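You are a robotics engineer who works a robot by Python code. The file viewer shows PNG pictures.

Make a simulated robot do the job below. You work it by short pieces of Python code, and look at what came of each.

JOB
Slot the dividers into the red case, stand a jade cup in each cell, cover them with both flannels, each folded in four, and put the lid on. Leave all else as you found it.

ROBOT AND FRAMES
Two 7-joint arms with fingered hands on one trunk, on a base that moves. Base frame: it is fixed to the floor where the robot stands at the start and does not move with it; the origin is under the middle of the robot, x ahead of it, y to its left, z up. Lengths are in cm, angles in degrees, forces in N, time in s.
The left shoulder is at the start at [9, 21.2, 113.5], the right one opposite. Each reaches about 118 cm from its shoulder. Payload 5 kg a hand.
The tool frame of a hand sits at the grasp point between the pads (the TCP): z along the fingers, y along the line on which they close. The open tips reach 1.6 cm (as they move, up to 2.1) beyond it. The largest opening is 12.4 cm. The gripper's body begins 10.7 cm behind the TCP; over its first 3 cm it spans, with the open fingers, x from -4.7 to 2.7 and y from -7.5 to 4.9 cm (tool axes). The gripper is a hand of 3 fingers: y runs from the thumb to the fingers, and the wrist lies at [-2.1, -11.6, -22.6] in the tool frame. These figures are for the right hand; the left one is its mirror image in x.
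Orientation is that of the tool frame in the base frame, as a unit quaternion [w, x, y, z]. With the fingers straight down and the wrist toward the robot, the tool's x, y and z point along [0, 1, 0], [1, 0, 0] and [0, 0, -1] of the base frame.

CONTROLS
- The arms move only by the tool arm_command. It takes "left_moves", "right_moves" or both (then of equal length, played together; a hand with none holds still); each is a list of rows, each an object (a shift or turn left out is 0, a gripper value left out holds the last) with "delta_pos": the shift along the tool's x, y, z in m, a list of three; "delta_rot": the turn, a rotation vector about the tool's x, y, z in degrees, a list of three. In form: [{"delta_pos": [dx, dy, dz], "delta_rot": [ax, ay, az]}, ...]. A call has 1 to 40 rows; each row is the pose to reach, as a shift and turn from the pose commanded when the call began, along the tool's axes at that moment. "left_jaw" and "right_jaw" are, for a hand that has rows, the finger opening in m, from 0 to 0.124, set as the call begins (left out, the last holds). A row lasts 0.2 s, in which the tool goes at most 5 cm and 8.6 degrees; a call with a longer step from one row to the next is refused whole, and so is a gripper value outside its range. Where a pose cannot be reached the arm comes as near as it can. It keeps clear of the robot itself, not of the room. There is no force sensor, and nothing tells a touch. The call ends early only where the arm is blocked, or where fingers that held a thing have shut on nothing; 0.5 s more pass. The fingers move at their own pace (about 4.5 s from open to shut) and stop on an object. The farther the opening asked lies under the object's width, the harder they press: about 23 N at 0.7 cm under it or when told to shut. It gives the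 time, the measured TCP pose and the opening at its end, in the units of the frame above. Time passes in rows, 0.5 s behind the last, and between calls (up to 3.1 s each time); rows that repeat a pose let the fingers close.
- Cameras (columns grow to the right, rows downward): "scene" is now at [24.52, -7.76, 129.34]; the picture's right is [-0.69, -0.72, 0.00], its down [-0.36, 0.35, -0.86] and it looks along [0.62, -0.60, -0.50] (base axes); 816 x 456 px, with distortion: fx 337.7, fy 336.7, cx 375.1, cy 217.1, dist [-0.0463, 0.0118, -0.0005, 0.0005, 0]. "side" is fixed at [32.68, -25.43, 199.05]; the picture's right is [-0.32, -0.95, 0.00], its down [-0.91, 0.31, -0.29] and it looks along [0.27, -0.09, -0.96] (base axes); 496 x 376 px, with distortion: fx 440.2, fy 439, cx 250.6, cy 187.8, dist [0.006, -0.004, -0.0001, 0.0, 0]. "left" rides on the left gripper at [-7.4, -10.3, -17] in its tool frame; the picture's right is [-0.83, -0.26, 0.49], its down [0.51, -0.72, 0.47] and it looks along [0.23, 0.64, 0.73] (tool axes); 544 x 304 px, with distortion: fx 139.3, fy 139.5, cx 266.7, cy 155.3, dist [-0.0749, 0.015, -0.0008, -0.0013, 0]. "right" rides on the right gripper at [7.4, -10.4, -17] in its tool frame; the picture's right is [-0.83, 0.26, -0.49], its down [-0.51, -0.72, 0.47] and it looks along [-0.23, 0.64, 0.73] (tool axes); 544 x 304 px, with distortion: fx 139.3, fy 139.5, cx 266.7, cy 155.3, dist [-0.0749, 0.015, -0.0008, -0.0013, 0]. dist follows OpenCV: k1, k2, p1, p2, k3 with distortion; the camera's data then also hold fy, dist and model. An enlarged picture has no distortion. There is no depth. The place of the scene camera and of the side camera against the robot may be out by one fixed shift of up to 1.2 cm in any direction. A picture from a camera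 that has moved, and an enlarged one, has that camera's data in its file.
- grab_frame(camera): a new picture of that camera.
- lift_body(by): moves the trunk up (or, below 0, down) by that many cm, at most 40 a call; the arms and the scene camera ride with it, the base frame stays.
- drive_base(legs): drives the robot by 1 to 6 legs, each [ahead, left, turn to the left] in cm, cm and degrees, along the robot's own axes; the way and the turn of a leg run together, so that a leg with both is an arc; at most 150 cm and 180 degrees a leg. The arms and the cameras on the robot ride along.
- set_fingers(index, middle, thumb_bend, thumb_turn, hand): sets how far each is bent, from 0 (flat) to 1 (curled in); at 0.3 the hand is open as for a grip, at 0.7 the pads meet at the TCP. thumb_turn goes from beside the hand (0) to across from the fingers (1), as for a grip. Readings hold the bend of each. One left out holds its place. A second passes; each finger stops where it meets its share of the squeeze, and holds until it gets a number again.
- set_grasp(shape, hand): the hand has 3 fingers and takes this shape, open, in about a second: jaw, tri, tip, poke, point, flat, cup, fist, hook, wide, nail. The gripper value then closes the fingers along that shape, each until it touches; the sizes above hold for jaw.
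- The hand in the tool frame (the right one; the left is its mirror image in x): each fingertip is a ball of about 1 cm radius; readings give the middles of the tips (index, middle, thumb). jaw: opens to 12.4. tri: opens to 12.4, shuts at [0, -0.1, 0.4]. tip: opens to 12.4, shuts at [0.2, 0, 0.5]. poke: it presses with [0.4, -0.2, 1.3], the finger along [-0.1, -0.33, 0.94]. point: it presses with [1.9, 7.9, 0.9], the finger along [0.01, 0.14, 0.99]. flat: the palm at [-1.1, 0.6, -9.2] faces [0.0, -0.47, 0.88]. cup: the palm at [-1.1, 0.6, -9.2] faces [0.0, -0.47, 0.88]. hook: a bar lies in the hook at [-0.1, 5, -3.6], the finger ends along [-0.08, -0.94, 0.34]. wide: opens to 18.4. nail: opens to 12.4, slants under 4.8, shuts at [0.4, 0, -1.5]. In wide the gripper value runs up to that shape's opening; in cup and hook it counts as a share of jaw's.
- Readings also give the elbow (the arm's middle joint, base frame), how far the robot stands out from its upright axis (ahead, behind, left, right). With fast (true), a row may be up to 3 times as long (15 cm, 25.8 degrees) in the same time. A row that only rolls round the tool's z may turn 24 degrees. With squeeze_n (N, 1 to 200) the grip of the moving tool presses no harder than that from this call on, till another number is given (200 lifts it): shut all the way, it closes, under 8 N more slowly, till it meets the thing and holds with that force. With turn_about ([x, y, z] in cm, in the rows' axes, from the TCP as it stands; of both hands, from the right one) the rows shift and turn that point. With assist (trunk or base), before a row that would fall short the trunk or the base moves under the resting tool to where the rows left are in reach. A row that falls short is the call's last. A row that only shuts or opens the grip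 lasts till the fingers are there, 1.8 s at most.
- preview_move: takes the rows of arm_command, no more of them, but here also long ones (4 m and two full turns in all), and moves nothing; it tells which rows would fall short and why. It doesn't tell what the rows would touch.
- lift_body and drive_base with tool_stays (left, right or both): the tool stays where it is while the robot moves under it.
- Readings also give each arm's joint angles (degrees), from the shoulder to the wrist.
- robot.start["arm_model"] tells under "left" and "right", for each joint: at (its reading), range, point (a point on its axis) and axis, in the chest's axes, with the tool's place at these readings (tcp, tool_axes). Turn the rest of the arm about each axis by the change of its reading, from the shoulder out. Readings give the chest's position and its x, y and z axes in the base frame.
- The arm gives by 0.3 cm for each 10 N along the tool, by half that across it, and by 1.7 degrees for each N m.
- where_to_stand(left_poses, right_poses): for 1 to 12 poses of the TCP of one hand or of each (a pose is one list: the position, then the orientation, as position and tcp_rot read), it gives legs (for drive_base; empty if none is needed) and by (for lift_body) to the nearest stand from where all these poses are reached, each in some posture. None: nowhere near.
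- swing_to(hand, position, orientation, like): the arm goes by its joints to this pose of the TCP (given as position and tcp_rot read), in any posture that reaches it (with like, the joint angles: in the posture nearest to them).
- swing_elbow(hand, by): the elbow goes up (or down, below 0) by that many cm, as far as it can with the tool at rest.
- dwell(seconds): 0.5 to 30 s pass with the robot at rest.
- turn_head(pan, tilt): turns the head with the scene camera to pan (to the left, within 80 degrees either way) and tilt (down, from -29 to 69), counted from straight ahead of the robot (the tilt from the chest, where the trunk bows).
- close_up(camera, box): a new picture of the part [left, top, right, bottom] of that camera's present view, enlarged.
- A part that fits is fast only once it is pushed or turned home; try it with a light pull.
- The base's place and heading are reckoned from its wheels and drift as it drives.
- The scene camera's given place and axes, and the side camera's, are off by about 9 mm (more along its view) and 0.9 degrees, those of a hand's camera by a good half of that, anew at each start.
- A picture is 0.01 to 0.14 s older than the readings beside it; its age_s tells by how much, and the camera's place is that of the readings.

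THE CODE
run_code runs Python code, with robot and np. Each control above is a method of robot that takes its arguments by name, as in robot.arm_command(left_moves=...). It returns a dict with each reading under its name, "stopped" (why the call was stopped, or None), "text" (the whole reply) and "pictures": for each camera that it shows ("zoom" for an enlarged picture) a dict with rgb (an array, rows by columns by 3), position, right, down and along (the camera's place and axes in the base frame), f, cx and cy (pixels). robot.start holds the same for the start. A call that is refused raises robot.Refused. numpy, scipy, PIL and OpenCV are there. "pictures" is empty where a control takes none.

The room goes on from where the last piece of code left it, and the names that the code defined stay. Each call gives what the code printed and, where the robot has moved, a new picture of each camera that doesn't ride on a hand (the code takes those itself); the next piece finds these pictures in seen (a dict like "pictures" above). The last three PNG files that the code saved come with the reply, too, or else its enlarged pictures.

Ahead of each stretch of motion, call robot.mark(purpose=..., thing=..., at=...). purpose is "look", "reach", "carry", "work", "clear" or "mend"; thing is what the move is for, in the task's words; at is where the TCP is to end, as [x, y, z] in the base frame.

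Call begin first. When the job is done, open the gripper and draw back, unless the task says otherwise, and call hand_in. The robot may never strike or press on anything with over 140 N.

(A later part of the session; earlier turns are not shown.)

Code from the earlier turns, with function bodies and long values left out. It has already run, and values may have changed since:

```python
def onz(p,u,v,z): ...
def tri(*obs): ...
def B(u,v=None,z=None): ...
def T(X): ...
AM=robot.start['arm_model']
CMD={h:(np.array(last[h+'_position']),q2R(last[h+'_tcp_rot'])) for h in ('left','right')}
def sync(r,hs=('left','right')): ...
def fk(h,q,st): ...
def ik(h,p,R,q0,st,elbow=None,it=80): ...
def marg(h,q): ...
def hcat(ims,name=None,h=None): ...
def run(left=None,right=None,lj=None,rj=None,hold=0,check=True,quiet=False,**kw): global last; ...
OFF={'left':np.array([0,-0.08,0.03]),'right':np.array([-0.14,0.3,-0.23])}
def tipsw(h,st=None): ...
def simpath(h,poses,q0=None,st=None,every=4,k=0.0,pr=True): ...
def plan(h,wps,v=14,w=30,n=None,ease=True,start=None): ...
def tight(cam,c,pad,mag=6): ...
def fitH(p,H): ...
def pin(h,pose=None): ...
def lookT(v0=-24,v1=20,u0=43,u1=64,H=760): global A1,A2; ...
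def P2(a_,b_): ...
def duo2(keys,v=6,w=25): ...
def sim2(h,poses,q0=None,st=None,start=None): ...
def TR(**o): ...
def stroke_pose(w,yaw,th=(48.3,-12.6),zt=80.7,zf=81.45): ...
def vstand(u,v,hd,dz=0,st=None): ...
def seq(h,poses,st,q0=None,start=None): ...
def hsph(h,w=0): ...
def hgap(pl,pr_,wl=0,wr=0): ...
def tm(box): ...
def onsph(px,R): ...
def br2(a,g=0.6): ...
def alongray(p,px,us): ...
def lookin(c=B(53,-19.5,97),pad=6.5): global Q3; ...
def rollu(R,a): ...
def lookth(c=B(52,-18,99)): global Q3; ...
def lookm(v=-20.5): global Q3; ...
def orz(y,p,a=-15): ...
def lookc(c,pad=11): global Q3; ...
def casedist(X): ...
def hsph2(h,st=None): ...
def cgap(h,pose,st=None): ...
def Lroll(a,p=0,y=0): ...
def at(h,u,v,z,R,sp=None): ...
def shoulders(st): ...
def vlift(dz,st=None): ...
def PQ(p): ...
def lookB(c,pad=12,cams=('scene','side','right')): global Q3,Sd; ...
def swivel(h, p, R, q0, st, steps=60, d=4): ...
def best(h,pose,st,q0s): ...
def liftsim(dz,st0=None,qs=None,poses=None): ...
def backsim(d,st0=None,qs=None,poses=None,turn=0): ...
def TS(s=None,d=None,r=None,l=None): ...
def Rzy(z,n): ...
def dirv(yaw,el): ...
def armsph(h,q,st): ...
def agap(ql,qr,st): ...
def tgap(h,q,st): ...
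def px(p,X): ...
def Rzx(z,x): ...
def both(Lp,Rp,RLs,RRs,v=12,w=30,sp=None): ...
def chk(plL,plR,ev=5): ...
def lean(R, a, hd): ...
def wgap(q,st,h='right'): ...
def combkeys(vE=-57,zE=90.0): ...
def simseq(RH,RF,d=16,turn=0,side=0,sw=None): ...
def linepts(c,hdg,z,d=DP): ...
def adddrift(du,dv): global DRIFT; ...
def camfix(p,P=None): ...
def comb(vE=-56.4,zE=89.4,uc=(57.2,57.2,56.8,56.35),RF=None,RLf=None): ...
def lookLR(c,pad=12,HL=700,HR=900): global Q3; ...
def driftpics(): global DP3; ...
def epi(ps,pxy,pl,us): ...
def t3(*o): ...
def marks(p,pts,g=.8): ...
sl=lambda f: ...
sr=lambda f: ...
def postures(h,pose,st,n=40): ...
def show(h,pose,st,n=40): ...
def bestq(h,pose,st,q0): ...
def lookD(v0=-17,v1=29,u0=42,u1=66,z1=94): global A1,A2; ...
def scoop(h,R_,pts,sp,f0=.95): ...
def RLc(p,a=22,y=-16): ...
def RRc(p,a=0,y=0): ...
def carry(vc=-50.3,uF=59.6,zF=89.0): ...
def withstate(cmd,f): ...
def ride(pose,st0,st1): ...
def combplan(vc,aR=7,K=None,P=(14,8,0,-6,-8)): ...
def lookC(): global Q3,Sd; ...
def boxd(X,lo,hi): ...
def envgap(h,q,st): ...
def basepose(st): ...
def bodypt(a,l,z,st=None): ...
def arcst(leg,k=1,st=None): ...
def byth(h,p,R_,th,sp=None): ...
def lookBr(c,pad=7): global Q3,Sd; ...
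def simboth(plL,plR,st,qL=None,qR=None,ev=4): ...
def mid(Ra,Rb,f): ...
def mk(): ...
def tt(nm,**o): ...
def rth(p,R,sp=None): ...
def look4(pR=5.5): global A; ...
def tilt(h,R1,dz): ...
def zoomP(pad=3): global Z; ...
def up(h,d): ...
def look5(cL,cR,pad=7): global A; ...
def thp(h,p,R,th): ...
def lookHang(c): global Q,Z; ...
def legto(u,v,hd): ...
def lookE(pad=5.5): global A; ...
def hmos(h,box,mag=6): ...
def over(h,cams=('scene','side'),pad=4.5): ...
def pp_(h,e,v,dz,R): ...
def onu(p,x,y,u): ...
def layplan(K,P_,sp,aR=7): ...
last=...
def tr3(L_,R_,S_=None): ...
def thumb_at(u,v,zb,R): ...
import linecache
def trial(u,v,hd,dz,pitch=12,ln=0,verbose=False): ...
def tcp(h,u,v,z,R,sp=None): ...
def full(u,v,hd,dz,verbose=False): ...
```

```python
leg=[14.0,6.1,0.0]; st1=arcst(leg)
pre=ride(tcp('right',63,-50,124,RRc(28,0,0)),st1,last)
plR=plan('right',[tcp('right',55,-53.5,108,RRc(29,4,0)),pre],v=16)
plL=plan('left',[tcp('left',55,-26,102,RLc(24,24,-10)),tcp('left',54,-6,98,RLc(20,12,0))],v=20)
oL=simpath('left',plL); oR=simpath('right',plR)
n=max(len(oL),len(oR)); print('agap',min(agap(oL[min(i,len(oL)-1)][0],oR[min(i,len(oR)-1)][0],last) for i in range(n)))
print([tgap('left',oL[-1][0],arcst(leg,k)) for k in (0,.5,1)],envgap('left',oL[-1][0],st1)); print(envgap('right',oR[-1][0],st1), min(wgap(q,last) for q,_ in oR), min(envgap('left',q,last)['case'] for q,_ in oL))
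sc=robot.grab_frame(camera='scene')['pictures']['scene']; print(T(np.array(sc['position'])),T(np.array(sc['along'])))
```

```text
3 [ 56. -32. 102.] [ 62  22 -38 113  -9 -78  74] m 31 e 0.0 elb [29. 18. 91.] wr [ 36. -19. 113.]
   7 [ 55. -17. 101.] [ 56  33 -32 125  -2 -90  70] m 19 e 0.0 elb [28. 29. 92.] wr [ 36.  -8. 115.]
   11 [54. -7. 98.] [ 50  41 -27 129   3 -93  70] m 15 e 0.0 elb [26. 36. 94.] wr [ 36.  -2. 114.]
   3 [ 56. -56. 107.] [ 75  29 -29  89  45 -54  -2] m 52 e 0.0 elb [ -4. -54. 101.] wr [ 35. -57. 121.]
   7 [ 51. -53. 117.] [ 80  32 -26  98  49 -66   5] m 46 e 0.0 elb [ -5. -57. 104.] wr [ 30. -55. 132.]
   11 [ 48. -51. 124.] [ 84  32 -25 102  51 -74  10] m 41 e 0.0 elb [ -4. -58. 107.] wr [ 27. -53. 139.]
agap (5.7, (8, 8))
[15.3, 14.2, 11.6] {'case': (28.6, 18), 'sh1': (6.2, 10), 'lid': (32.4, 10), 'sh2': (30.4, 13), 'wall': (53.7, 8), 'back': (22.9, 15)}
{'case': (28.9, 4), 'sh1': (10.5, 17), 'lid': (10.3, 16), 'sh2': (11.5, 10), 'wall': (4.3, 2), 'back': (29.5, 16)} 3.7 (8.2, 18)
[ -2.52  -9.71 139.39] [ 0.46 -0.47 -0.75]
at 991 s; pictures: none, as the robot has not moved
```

```python
G=B(85.07,-51.6,120.2)
robot.mark(purpose='reach',thing='lid',at=[float(x) for x in G])
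r=run(left=plL,right=plR,rj=5.0)
assert r is not None and not r['stopped']
r=robot.drive_base(legs=[leg]); last=r; sync(r); print(r['stopped'],basepose(r))
r=robot.turn_head(pan=-8,tilt=28); last=r; sync(r)
print(T(CMD['right'][0]+OFF['right']),T(CMD['left'][0]+OFF['left']),r['right_joint angles'],T(r['right_elbow']))
driftpics()
```

```text
t 993.6 None
left T [54.17 -7.39 98.04] err [-0.03  0.03  0.08] 0.2 open 1.7 q [ 50  41 -27 129   3 -93  69] elb [26. 36. 93.]
  tips [[-0.94, 1.83, 0.54], [1.64, 1.78, 0.51], [0.05, -1.9, 0.22]] [0.65, 0.65, 0.64, 1.0]
right T [ 48.09 -50.58 124.33] err [-0.01  0.    0.03] 0.6 open 5.08 q [ 84  32 -26 102  50 -74  11] elb [ -4. -58. 108.]
  tips [[0.78, 3.44, 0.46], [-1.53, 3.39, 0.52], [-0.03, -3.66, 0.33]] [0.54, 0.54, 0.53, 1.0]
None (np.float64(-5.225423821026047), np.float64(1.8336427925453582), -28.5)
[ 62.86 -50.04 124.04] [69.13 -7.41 98.02] [84.3, 32.3, -25.6, 102.5, 50.6, -73.4, 10.9] [ 11.42 -59.03 107.51]
[359. 142.] [435. 263.] [324. 356.]
at 997 s; pictures: scene, side, a.png
```

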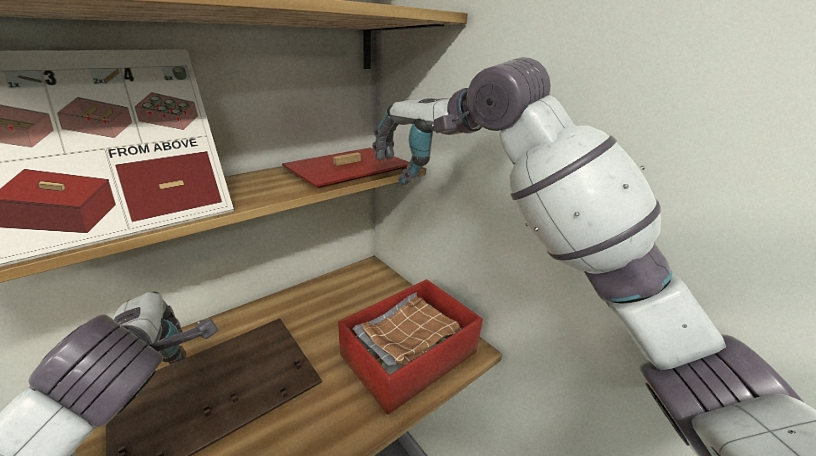

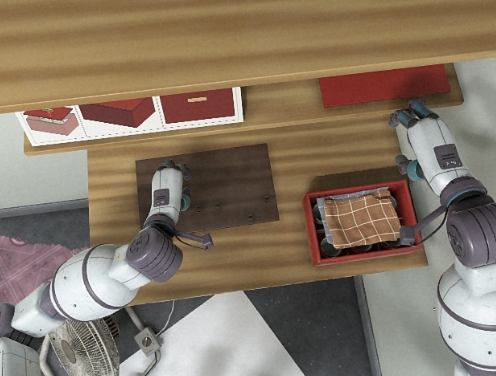

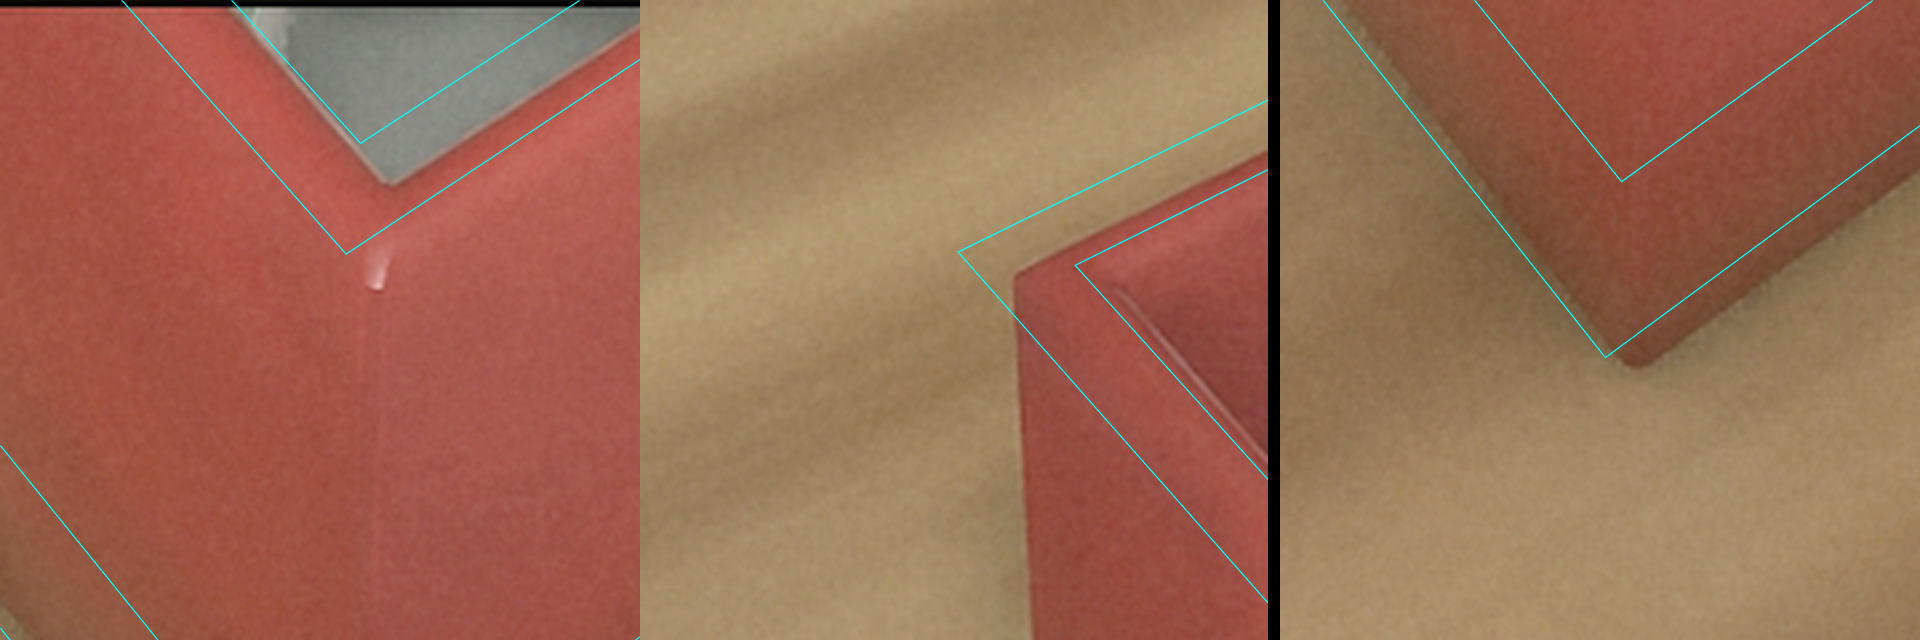

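```python
for _ in range(3): robot.grab_frame(camera='side')
cL=B(85,-51.6,119)
LQ=[fitH(tight('scene',cL,16),700),fitH(tight('right',cL,17),900),fitH(tight('side',B(80,-52,119),18),800)]
SH=fitH(tight('scene',B(72,-60,146),14),700)
print([q['rgb'].shape for q in LQ])
hcat([br2(LQ[0]['rgb'],.8)[:,:1900]],'a.png'); hcat([br2(LQ[1]['rgb'],.8)[:,:1900]],'b.png'); hcat([br2(SH['rgb'],.8),br2(LQ[2]['rgb'],.8)],'c.png',h=700)
print(SH['rgb'].shape)
```

```text
[(700, 581, 3), (900, 916, 3), (800, 867, 3)]
(700, 721, 3)
at 997 s; pictures: a.png, b.png, c.png
```

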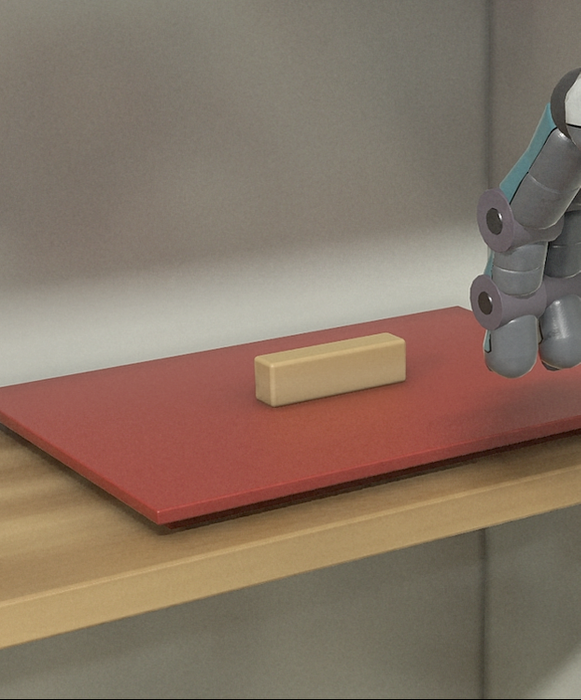

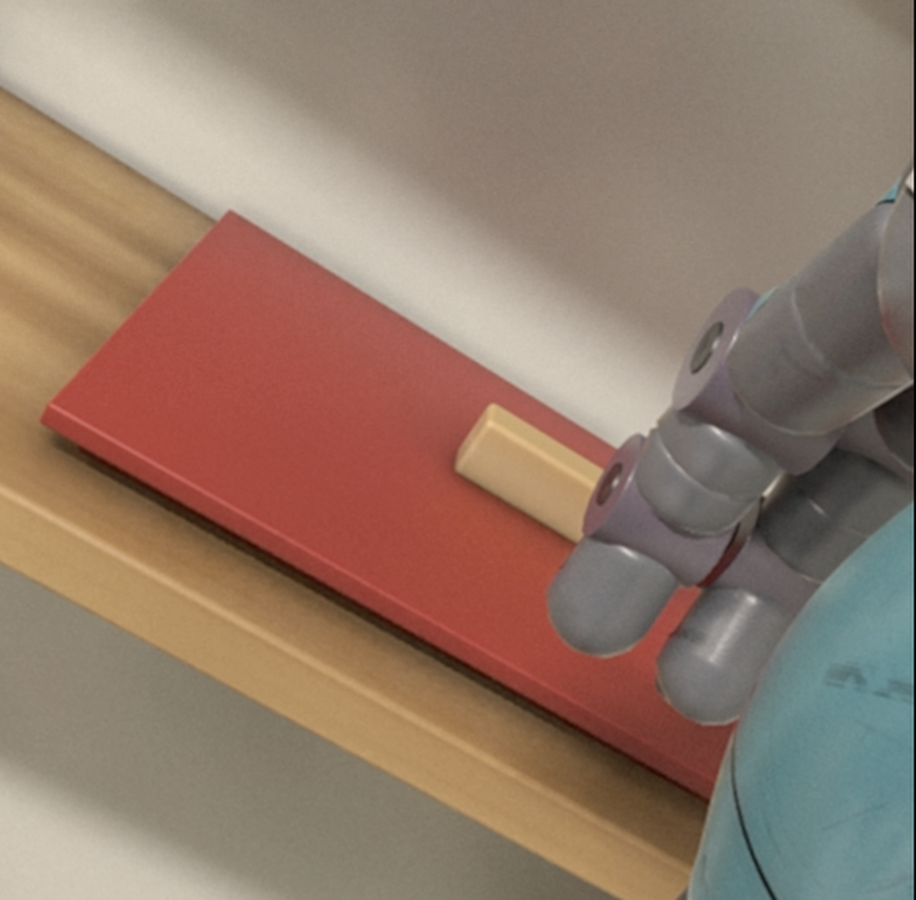

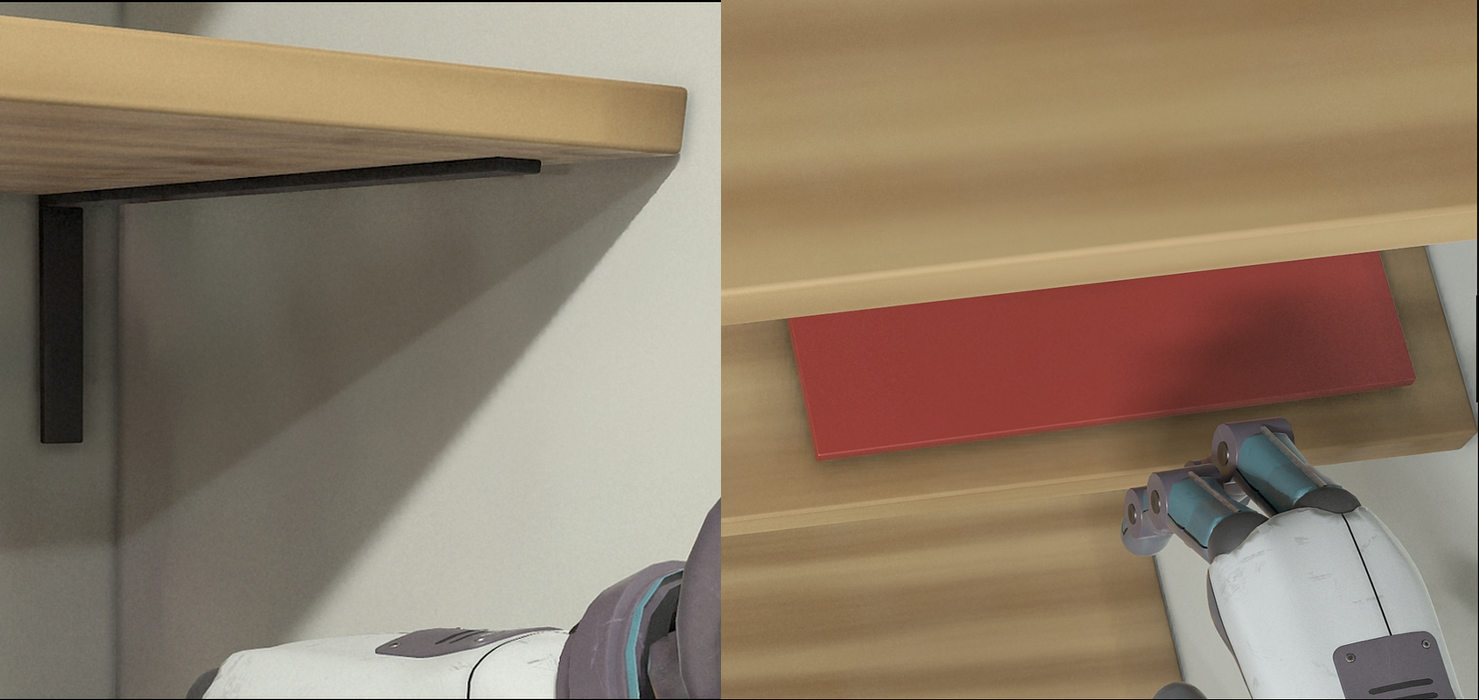

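```python
def ray(c,x,y):
    d=c['along']+c['right']*(x-c['cx'])/c['f']+c['down']*(y-c['cy'])/c['f']; return d/np.linalg.norm(d)
def line2(c1,a,b,c2,cc,d,vs=(-40,-52,-62)):
    n1=np.cross(ray(c1,*a),ray(c1,*b)); n2=np.cross(ray(c2,*cc),ray(c2,*d)); out=[]
    for v in vs:
        X=np.linalg.solve(np.array([n1,n2,B(0,1,0)]),[n1@c1['position'],n2@c2['position'],v]); out.append(T(X).round(2).tolist())
    return out
k=8/7; sd=lambda x,y:((x-721)*k,y*k)
print('shelf2 lower front edge',line2(camfix(SH),(0,101),(678,153),camfix(LQ[2]),sd(722,325),sd(1477,238)))
print('shelf2 upper front edge',line2(camfix(SH),(0,17),(684,88),camfix(LQ[2]),sd(722,293),sd(1477,206)))
print('lid FL',t3((LQ[0],(160,512)),(LQ[1],(49,408)),(LQ[2],sd(817,456))), t3((LQ[0],(160,512)),(LQ[1],(49,408))), t3((LQ[1],(49,408)),(LQ[2],sd(817,456))))
print('handle FL bot',t3((LQ[0],(273,406)),(LQ[1],(456,470))))
print('handle FL top',t3((LQ[0],(272,365)),(LQ[1],(489,420))))
for z in (118.5,118.74):
    print(z,'scene',[T(onz(camfix(LQ[0]),*xy,z)).round(2)[:2].tolist() for xy in ((160,512),(457,306),(273,406),(405,380),(256,397))])
    print(z,'right',[T(onz(camfix(LQ[1]),*xy,z)).round(2)[:2].tolist() for xy in ((49,408),(231,210),(456,470),(578,542))])
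    print(z,'side',[T(onz(camfix(LQ[2]),*sd(*xy),z)).round(2)[:2].tolist() for xy in ((817,456),(1413,380))])
print('fingertips seen',t3((LQ[0],(510,353)),(LQ[1],(602,603))),T(tipsw('right')))
print('wrist centre',T(fk('right',np.array(last['right_joint angles']),last)[2][5]+OFF['right']))
WR=fitH(tight('scene',B(48,-52,138),14),700); hcat([br2(WR['rgb'],.8)],'a.png'); print(px(WR,fk('right',np.array(last['right_joint angles']),last)[2][5]+OFF['right']),WR['f'],np.linalg.norm(fk('right',np.array(last['right_joint angles']),last)[2][5]+OFF['right']-camfix(WR)['position']))
```

```text
shelf2 lower front edge [[66.06, -40.0, 148.69], [66.06, -52.0, 148.75], [66.05, -62.0, 148.8]]
shelf2 upper front edge [[66.02, -40.0, 150.47], [66.03, -52.0, 150.52], [66.03, -62.0, 150.57]]
Traceback (most recent call last):
  File "code518", line 11, in <module>
    print('lid FL',t3((LQ[0],(160,512)),(LQ[1],(49,408)),(LQ[2],sd(817,456))), t3((LQ[0],(160,512)),(LQ[1],(49,408))), t3((LQ[1],(49,408)),(LQ[2],sd(817,456))))
                   ~~^^^^^^^^^^^^^^^^^^^^^^^^^^^^^^^^^^^^^^^^^^^^^^^^^^^^^^^^
  File "code344", line 3, in t3
    X,e=tri(*[(camfix(p),*xy) for p,xy in o]); return T(X).round(1),e
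        ~~~^^^^^^^^^^^^^^^^^^^^^^^^^^^^^^^^^^
  File "code4", line 29, in tri
    o,w=ray(p,u,v);M=np.eye(3)-np.outer(w,w);A+=M;b+=M@o;R.append((o,M))
    ^^^
ValueError: too many values to unpack (expected 2)
at 997 s; pictures: none, as the robot has not moved
```

```python
ray1=ray
import re
defs=[]
for kk in sorted([x for x in linecache.cache if x.startswith('code')],key=lambda x:int(x[4:])):
    src=''.join(linecache.cache[kk][2])
    m=re.search(r'^def ray\(.*?(?=^\S)',src+'\nx',re.S|re.M)
    if m: defs.append((kk,m.group(0)))
for d in defs: print(d)
exec([d for d in defs if d[0] not in ('code518',)][-1][1])
def line2(c1,a,b,c2,cc,d,vs=(-40,-52,-62)):
    n1=np.cross(ray1(c1,*a),ray1(c1,*b)); n2=np.cross(ray1(c2,*cc),ray1(c2,*d))
    return [T(np.linalg.solve(np.array([n1,n2,B(0,1,0)]),[n1@c1['position'],n2@c2['position'],v])).round(2).tolist() for v in vs]
print('lid FL',t3((LQ[0],(160,512)),(LQ[1],(49,408)),(LQ[2],sd(817,456))), t3((LQ[0],(160,512)),(LQ[1],(49,408))), t3((LQ[1],(49,408)),(LQ[2],sd(817,456))))
print('handle FL bot',t3((LQ[0],(273,406)),(LQ[1],(456,470))))
print('handle FL top',t3((LQ[0],(272,365)),(LQ[1],(489,420))))
for z in (118.5,118.74):
    print(z,'scene',[T(onz(camfix(LQ[0]),*xy,z)).round(2)[:2].tolist() for xy in ((160,512),(457,306),(273,406),(405,380),(256,397))])
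    print(z,'right',[T(onz(camfix(LQ[1]),*xy,z)).round(2)[:2].tolist() for xy in ((49,408),(231,210),(456,470),(578,542))])
    print(z,'side',[T(onz(camfix(LQ[2]),*sd(*xy),z)).round(2)[:2].tolist() for xy in ((817,456),(1413,380))])
print('fingertips seen',t3((LQ[0],(510,353)),(LQ[1],(602,603))),T(tipsw('right')))
Wc=fk('right',np.array(last['right_joint angles']),last)[2][5]+OFF['right']
print('wrist centre',T(Wc))
WR=fitH(tight('scene',B(48,-52,138),14),700); hcat([br2(WR['rgb'],.8)],'a.png'); print(px(WR,Wc),WR['f'],np.linalg.norm(Wc-camfix(WR)['position']))
```

```text
('code4', "def ray(p,u,v):\n    fx=p['f']; fy=p.get('fy',fx)\n    x=(u-p['cx'])/fx; y=(v-p['cy'])/fy\n    d=p.get('dist',None)\n    if d is not None:\n        K=np.array([[fx,0,p['cx']],[0,fy,p['cy']],[0,0,1.]])\n        q=cv2.undistortPointsIter(np.array([[[u,v]]],float),K,np.array(d,float),None,None,(3,100,1e-10))[0,0]\n        x,y=q\n    w=np.array(p['along'])+x*np.array(p['right'])+y*np.array(p['down'])\n    return np.array(p['position'],float), w/np.linalg.norm(w)\n")
('code518', "def ray(c,x,y):\n    d=c['along']+c['right']*(x-c['cx'])/c['f']+c['down']*(y-c['cy'])/c['f']; return d/np.linalg.norm(d)\n")
lid FL (array([ 75.8, -39. , 118.2]), [0.63, 0.33, 0.54]) (array([ 74.3, -39. , 118.8]), [0.1, 0.1]) (array([ 76.5, -38.8, 117.5]), [0.03, 0.03])
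handle FL bot (array([ 82.7, -48.8, 119. ]), [0.02, 0.02])
handle FL top (array([ 82.5, -48.7, 120.8]), [0.0, 0.0])
118.5 scene [[75.25, -39.43], [93.2, -66.1], [84.01, -49.53], [83.9, -56.45], [85.56, -49.59]]
118.5 right [[74.64, -38.98], [93.2, -39.14], [83.73, -48.98], [83.82, -53.36]]
118.5 side [[76.06, -38.58], [76.38, -64.89]]
118.74 scene [[74.67, -39.14], [92.46, -65.56], [83.35, -49.15], [83.24, -56.0], [84.89, -49.21]]
118.74 right [[74.2, -39.02], [92.48, -39.18], [83.15, -48.87], [83.24, -53.19]]
118.74 side [[75.95, -38.52], [76.27, -64.75]]
fingertips seen (array([ 66.9, -49.4, 124.9]), [0.06, 0.06]) [[ 66.11 -49.28 125.25]
 [ 66.09 -51.59 125.18]
 [ 59.78 -50.06 122.03]]
wrist centre [ 42.03 -52.03 138.62]
[426. 364.] 1232.4794520547944 49.616472180869216
at 997 s; pictures: a.png
```

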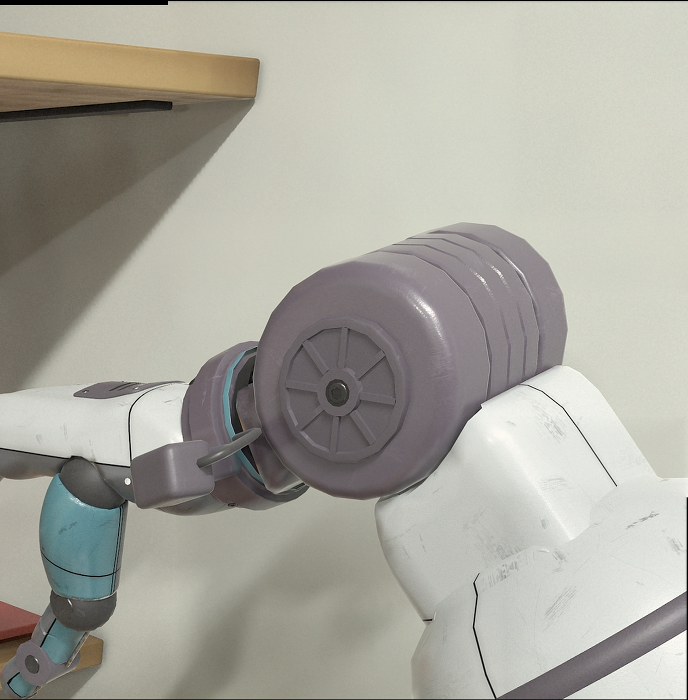

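```python
LQ0=LQ; ST0=last
plR=plan('right',[tcp('right',77.5,-51.8,123.2,RRc(25,0,0))],v=12)
o=simpath('right',plR); print(envgap('right',o[-1][0],last))
r=run(right=plR)
for _ in range(3): robot.grab_frame(camera='side')
cL=B(83,-50,120)
LQ=[fitH(tight('scene',cL,15),800),fitH(tight('right',B(85,-48,119),15),900),fitH(tight('side',B(78,-52,120),15),800)]
print([q['rgb'].shape for q in LQ])
hcat([br2(LQ[0]['rgb'],.8)[:,:1900]],'a.png'); hcat([br2(LQ[1]['rgb'],.8)[:,:1900]],'b.png'); hcat([br2(LQ[2]['rgb'],.8)],'c.png')
```

```text
3 [ 69. -53. 124.] [ 89  27 -29  92  49 -71   7] m 44 e 0.0 elb [ 16. -57. 109.] wr [ 49. -55. 139.]
   7 [ 77. -54. 124.] [ 95  21 -32  76  49 -67   2] m 44 e 0.0 elb [ 22. -54. 113.] wr [ 57. -56. 139.]
   8 [ 78. -54. 123.] [ 95  20 -32  75  49 -67   1] m 43 e 0.0 elb [ 22. -54. 113.] wr [ 58. -56. 139.]
{'case': (26.1, 4), 'sh1': (3.3, 18), 'lid': (-0.1, 18), 'sh2': (6.1, 13), 'wall': (6.5, 5), 'back': (15.0, 16)}
t 998.8 None
right T [ 77.8 -53.7 123.5] err [-0.01  0.    0.  ] 0.4 open 5.08 q [ 95  20 -31  75  49 -67   1] elb [ 22. -54. 113.]
  tips [[0.78, 3.44, 0.46], [-1.53, 3.39, 0.52], [-0.03, -3.66, 0.33]] [0.54, 0.54, 0.53, 1.0]
[(800, 664, 3), (900, 853, 3), (800, 863, 3)]
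at 999 s; pictures: scene, side, a.png, b.png, c.png
```

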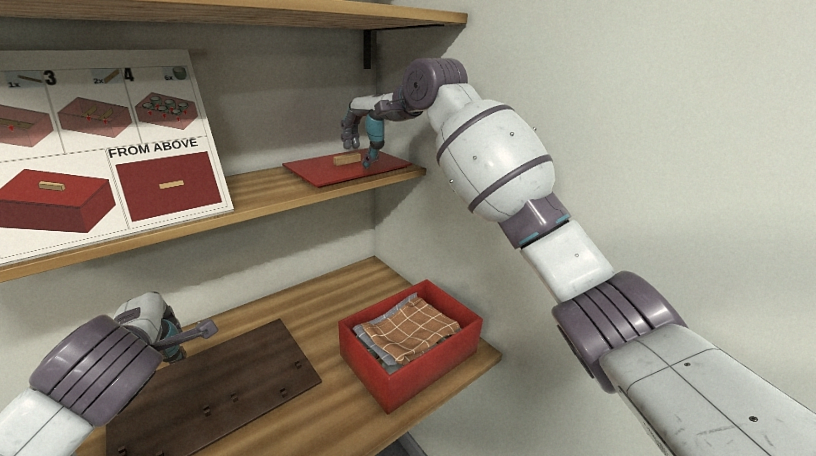

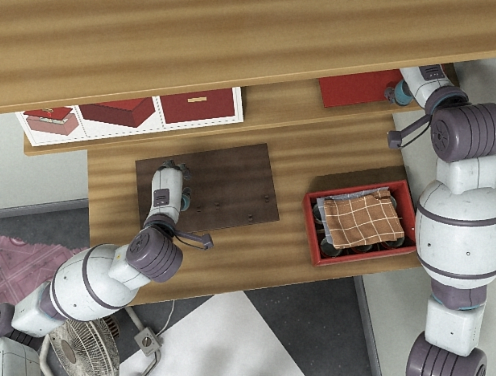

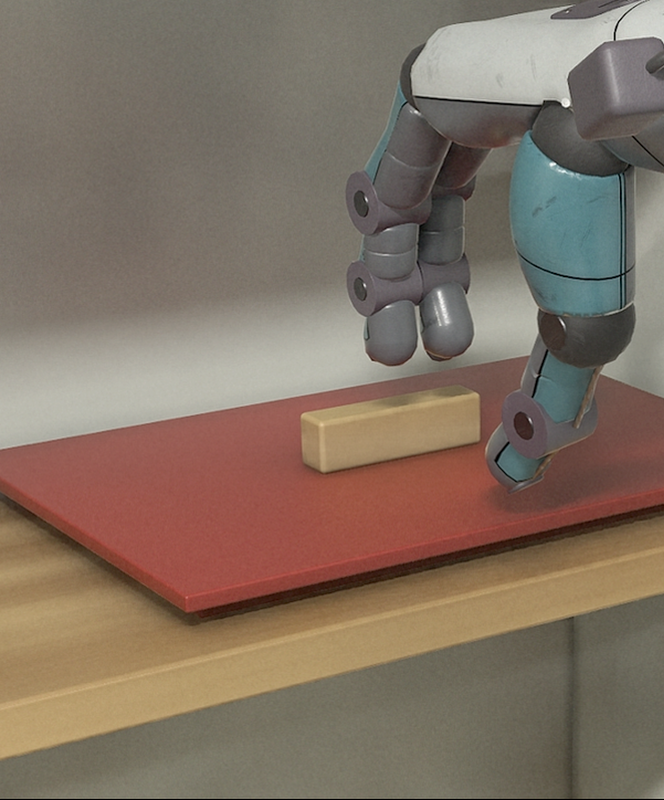

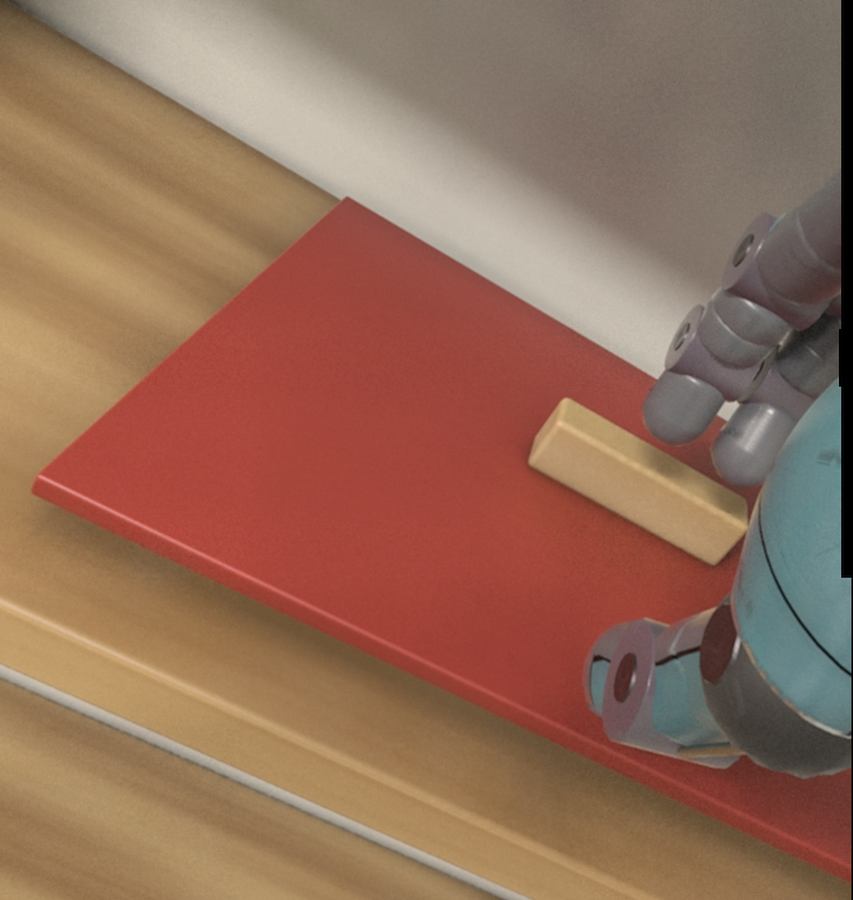

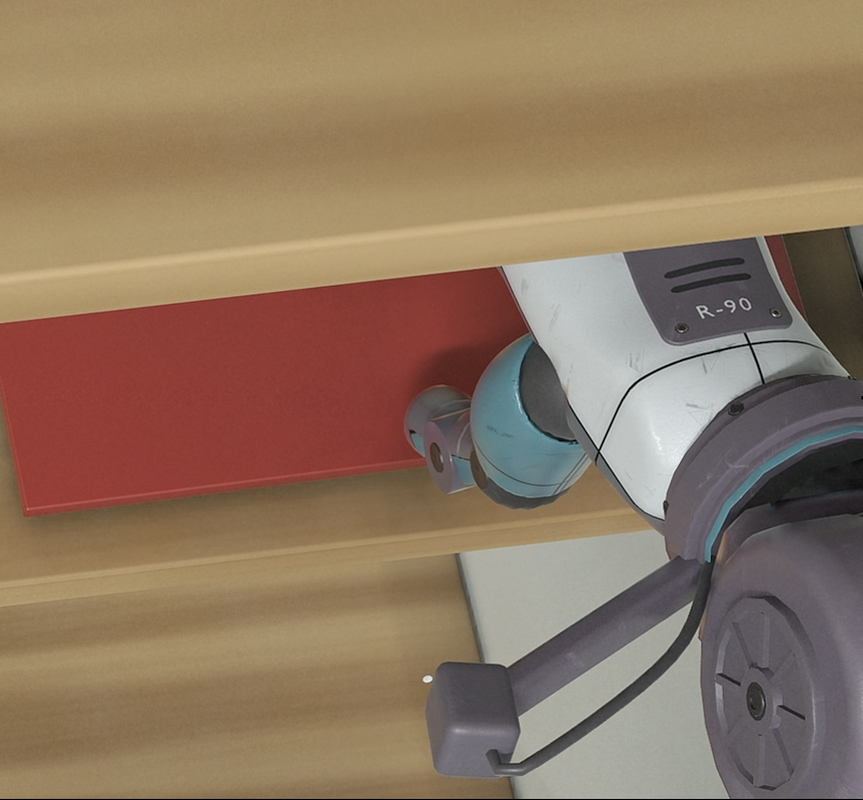

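```python
for nm,a,b in (('lid FL',(49,408),(39,478)),('lid RL',(231,210),(348,197)),('h FL bot',(456,470),(529,464)),('h RL top',(493,405),(567,399)),('h FL top',(489,420),(561,422))):
    X,e=tri((camfix(LQ0[1]),*a),(camfix(LQ[1]),*b)); print(nm,T(X).round(2),e)
for nm,a,b in (('lid FL',(187,598),(39,478)),('h FL bot',(323,473),(529,464)),('h FR bot',(480,441),(716,564)),('h FR top',(479,393),(747,524)),('h FL top',(322,425),(561,422)),('idx',(390,340),(676,410)),('mid',(448,334),(745,452)),('thumb',(512,463),(617,675))):
    X,e=tri((camfix(LQ[0]),*a),(camfix(LQ[1]),*b)); print('scene+right',nm,T(X).round(2),e)
X,e=tri((camfix(LQ[2]),27,509),(camfix(LQ[1]),39,478)); print('side+right lid FL',T(X).round(2),e)
X,e=tri((camfix(LQ[2]),438,420),(camfix(LQ[1]),617,675)); print('side+right thumb',T(X).round(2),e)
tp=tipsw('right'); print(T(tp)); print('proj right',[px(LQ[1],x) for x in tp],'scene',[px(LQ[0],x) for x in tp],'side',px(LQ[2],tp[2]))
for z in (118.0,118.3,118.6):
    print(z,[T(onz(camfix(LQ[1]),*xy,z)).round(2)[:2].tolist() for xy in ((39,478),(348,197),(529,464),(716,564),(600,741))])
```

```text
lid FL [ 74.98 -38.97 118.3 ] [0.03, 0.03]
lid RL [ 93.68 -39.14 118.32] [0.03, 0.03]
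h FL bot [ 83.11 -48.93 118.76] [0.07, 0.07]
h RL top [ 84.72 -49.02 120.51] [0.08, 0.08]
h FL top [ 83.16 -48.93 120.62] [0.11, 0.11]
scene+right lid FL [ 74.63 -39.1  118.72] [0.03, 0.03]
scene+right h FL bot [ 83.03 -48.99 118.81] [0.01, 0.01]
scene+right h FR bot [ 83.36 -56.16 118.68] [0.01, 0.01]
scene+right h FR top [ 83.27 -56.02 120.62] [0.05, 0.05]
scene+right h FL top [ 83.14 -49.07 120.59] [0.05, 0.05]
scene+right idx [ 81.75 -51.21 123.66] [0.03, 0.03]
scene+right mid [ 81.88 -53.72 123.51] [0.08, 0.08]
scene+right thumb [ 74.69 -51.6  120.83] [0.04, 0.04]
side+right lid FL [ 76.42 -38.77 117.12] [0.35, 0.35]
side+right thumb [ 77.95 -53.04 117.62] [0.32, 0.32]
[[ 80.8  -51.03 124.24]
 [ 80.79 -53.33 124.15]
 [ 74.32 -51.82 121.35]]
proj right [array([682., 411.]), array([750., 455.]), array([636., 677.])] scene [array([399., 329.]), array([454., 323.]), array([525., 450.])] side [473. 470.]
118.0 [[75.24, -38.9], [94.31, -39.07], [84.21, -49.24], [84.32, -56.67], [75.34, -52.87]]
118.3 [[74.97, -38.99], [93.7, -39.16], [83.78, -49.15], [83.89, -56.45], [75.07, -52.71]]
118.6 [[74.7, -39.08], [93.09, -39.25], [83.35, -49.05], [83.46, -56.22], [74.8, -52.55]]
at 999 s; pictures: none, as the robot has not moved
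```

```python
LQ1=LQ
plR=plan('right',[tcp('right',81.5,-52.3,123.0,RRc(22,0,0.5)),tcp('right',83.7,-52.4,122.0,RRc(16,0,0.8))],v=8,w=20)
o=simpath('right',plR); print(min(envgap('right',q,last)['sh2'] for q,_ in o))
robot.mark(purpose='reach',thing='lid',at=[float(x) for x in tcp('right',83.8,-52.4,120.3,None)[0]])
r=run(right=plR)
def lookL(c,pads=(9,8)):
    global LQ
    LQ=[fitH(tight('scene',c,pads[0]),850),fitH(tight('right',c,pads[1]),850)]
    tp=tipsw('right'); print(T(tp).round(2)); print('proj right',[px(LQ[1],x).tolist() for x in tp],'scene',[px(LQ[0],x).tolist() for x in tp])
    hcat([br2(LQ[0]['rgb'],.8)[:,:1900]],'a.png'); hcat([br2(LQ[1]['rgb'],.8)[:,:1900]],'b.png')
lookL(B(83.8,-52,120.5))
WR=fitH(tight('scene',B(66,-54,144),12),700); hcat([br2(WR['rgb'],.8)],'c.png')
```

```text
3 [ 82. -54. 123.] [100  16 -33  64  49 -66  -3] m 39 e 0.0 elb [ 25. -52. 116.] wr [ 63. -56. 140.]
   6 [ 84. -54. 122.] [105  12 -35  52  50 -68  -7] m 35 e 0.0 elb [ 28. -49. 120.] wr [ 67. -57. 141.]
(1.0, 13)
t 1000.8 None
right T [ 84.   -54.3  122.31] err [-0.02 -0.01  0.01] 0.2 open 5.08 q [105  12 -34  52  50 -68  -8] elb [ 28. -49. 121.]
  tips [[0.78, 3.44, 0.46], [-1.53, 3.39, 0.52], [-0.03, -3.66, 0.33]] [0.54, 0.54, 0.53, 1.0]
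[[ 87.11 -51.57 122.51]
 [ 87.11 -53.88 122.43]
 [ 80.25 -52.49 120.69]]
proj right [[534.0, 104.0], [636.0, 169.0], [466.0, 502.0]] scene [[236.0, 322.0], [329.0, 310.0], [454.0, 475.0]]
at 1001 s; pictures: scene, side, a.png, b.png, c.png
```

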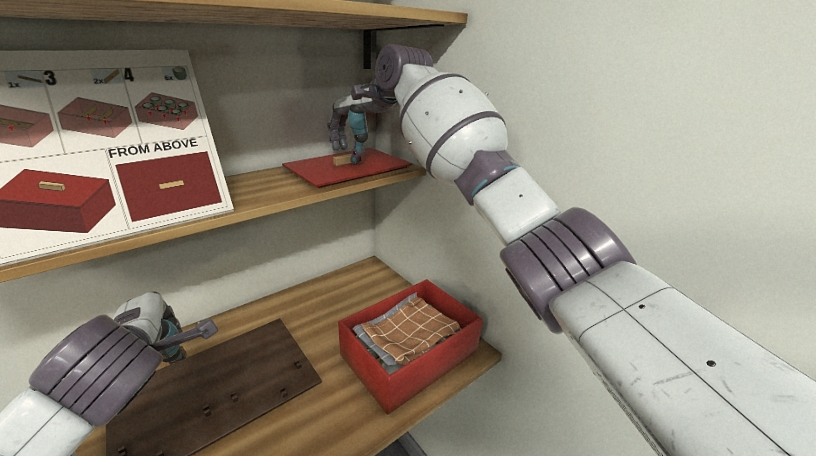

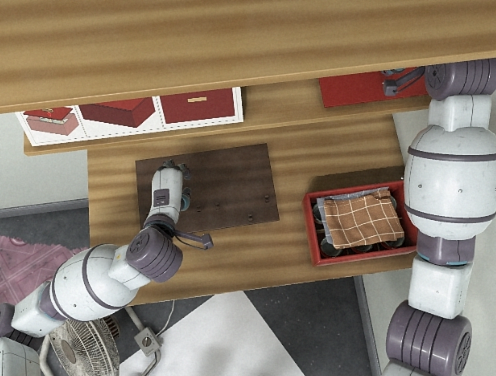

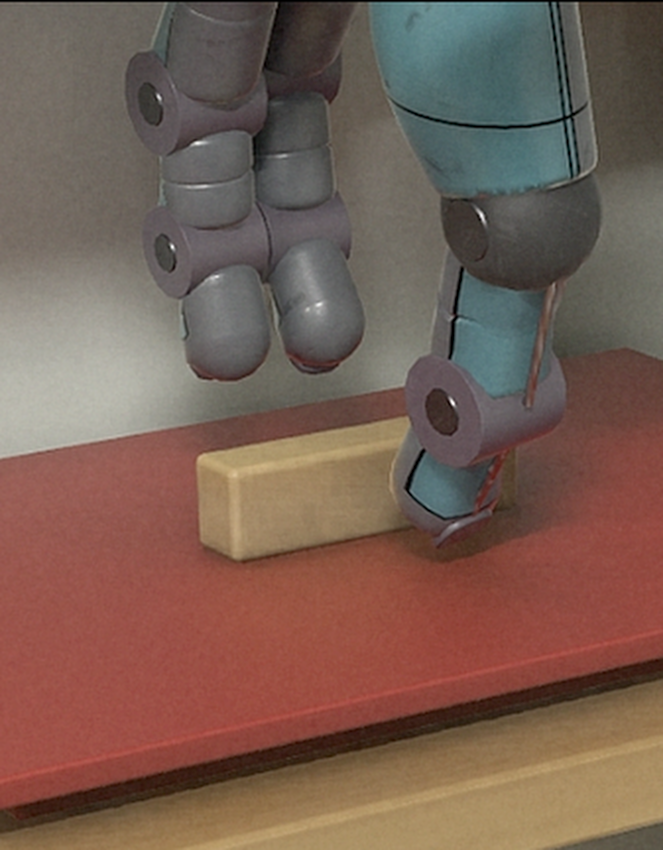

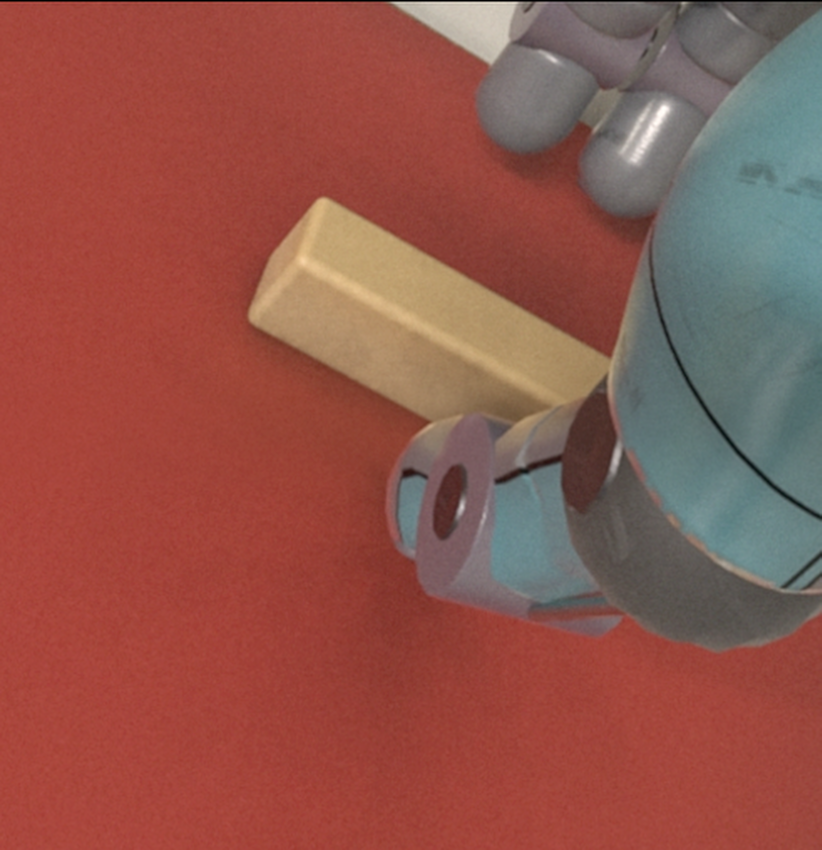

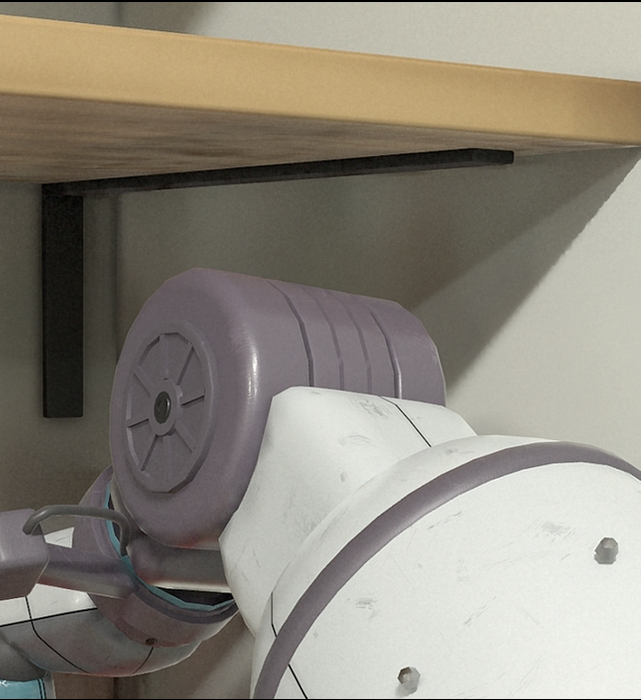

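```python
for nm,a,b,c in (('h FL bot',(456,470),(529,464),(249,319)),('h RL top',(493,405),(567,399),(323,198)),('h FL top',(489,420),(561,422),(303,261))):
    X,e=tri((camfix(LQ0[1]),*a),(camfix(LQ1[1]),*b),(camfix(LQ[1]),*c)); X2,e2=tri((camfix(LQ1[1]),*b),(camfix(LQ[1]),*c)); print(nm,T(X).round(2),e,T(X2).round(2),e2)
for nm,a,b in (('h FL bot',(238,561),(249,319)),('h FL top',(234,474),(303,261)),('h RL top',(200,456),(323,198)),('idx',(227,333),(526,104)),('mid',(322,322),(628,169))):
    X,e=tri((camfix(LQ[0]),*a),(camfix(LQ[1]),*b)); X2,e2=tri((camfix(LQ[0]),a[0]+8,a[1]-11.5),(camfix(LQ[1]),b[0]+8,b[1]));print('scene+right',nm,T(X).round(2),e,'tied to tips',T(X2).round(2),e2)
c=camfix(WR); 
for v in (-50,-53):
    o_,w_=ray(c,200,268); t_=(v-T(o_)[1])/T(w_)[1]; print('wrist top',T(o_+t_*w_))
```

```text
h FL bot [ 82.88 -48.9  118.88] [0.08, 0.07, 0.03] [ 82.74 -48.9  119.03] [0.02, 0.02]
h RL top [ 84.31 -48.95 120.69] [0.08, 0.1, 0.02] [ 84.07 -48.93 120.9 ] [0.04, 0.04]
h FL top [ 82.79 -48.89 120.79] [0.14, 0.1, 0.06] [ 82.57 -48.9  120.99] [0.01, 0.01]
scene+right h FL bot [ 82.88 -48.92 118.86] [0.0, 0.0] tied to tips [ 82.7  -49.   119.14] [0.02, 0.02]
scene+right h FL top [ 82.9  -48.96 120.66] [0.02, 0.02] tied to tips [ 82.7  -49.02 120.94] [0.0, 0.0]
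scene+right h RL top [ 84.24 -48.93 120.73] [0.0, 0.0] tied to tips [ 84.03 -48.99 121.01] [0.02, 0.02]
scene+right idx [ 87.4  -51.54 122.21] [0.02, 0.02] tied to tips [ 87.09 -51.55 122.52] [0.01, 0.01]
scene+right mid [ 87.46 -53.92 122.09] [0.01, 0.01] tied to tips [ 87.12 -53.9  122.42] [0.01, 0.01]
wrist top [ 65.09 -50.   144.73]
wrist top [ 68.8  -53.   144.83]
at 1001 s; pictures: none, as the robot has not moved
```

```python
RG=RRc(4.5,0,0.8)
plR=plan('right',[tcp('right',83.6,-52.3,120.85,RG)],v=4,w=12)
o=simpath('right',plR)
r=run(right=plR,rj=3.4)
r=run(right=[CMD['right']]*6,rj=0,squeeze_n=200)
lookL(B(83.8,-52,120.5))
WR=fitH(tight('scene',B(66,-54,144),12),700); hcat([br2(WR['rgb'],.8)],'c.png')
```

```text
3 [ 84. -54. 122.] [108  10 -36  45  50 -72  -9] m 33 e 0.0 elb [ 29. -48. 123.] wr [ 69. -57. 142.]
   7 [ 84. -54. 121.] [112   7 -37  37  51 -75 -12] m 30 e 0.0 elb [ 31. -46. 126.] wr [ 71. -57. 143.]
t 1002.6 None
right T [ 83.89 -54.2  121.21] err [-0.02 -0.    0.06] 0.2 open 3.5 q [112   7 -37  37  50 -75 -12] elb [ 31. -46. 126.]
  tips [[0.88, 2.66, 0.51], [-1.43, 2.64, 0.57], [-0.03, -2.8, 0.38]] [0.59, 0.59, 0.59, 1.0]
t 1005.2 None
right T [ 83.89 -54.2  121.18] err [-0.02 -0.    0.03] 0.1 open 0.94 q [112   7 -37  37  50 -75 -12] elb [ 31. -46. 126.]
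  tips [[0.75, 1.31, 0.48], [-1.6, 1.28, 0.5], [0.01, -1.76, 0.32]] [0.68, 0.68, 0.65, 1.0]
[[ 84.91 -51.54 120.51]
 [ 84.92 -53.89 120.48]
 [ 81.85 -52.32 120.42]]
proj right [[439.0, 262.0], [543.0, 324.0], [433.0, 431.0]] scene [[293.0, 438.0], [388.0, 422.0], [404.0, 471.0]]
at 1005 s; pictures: scene, side, a.png, b.png, c.png
```

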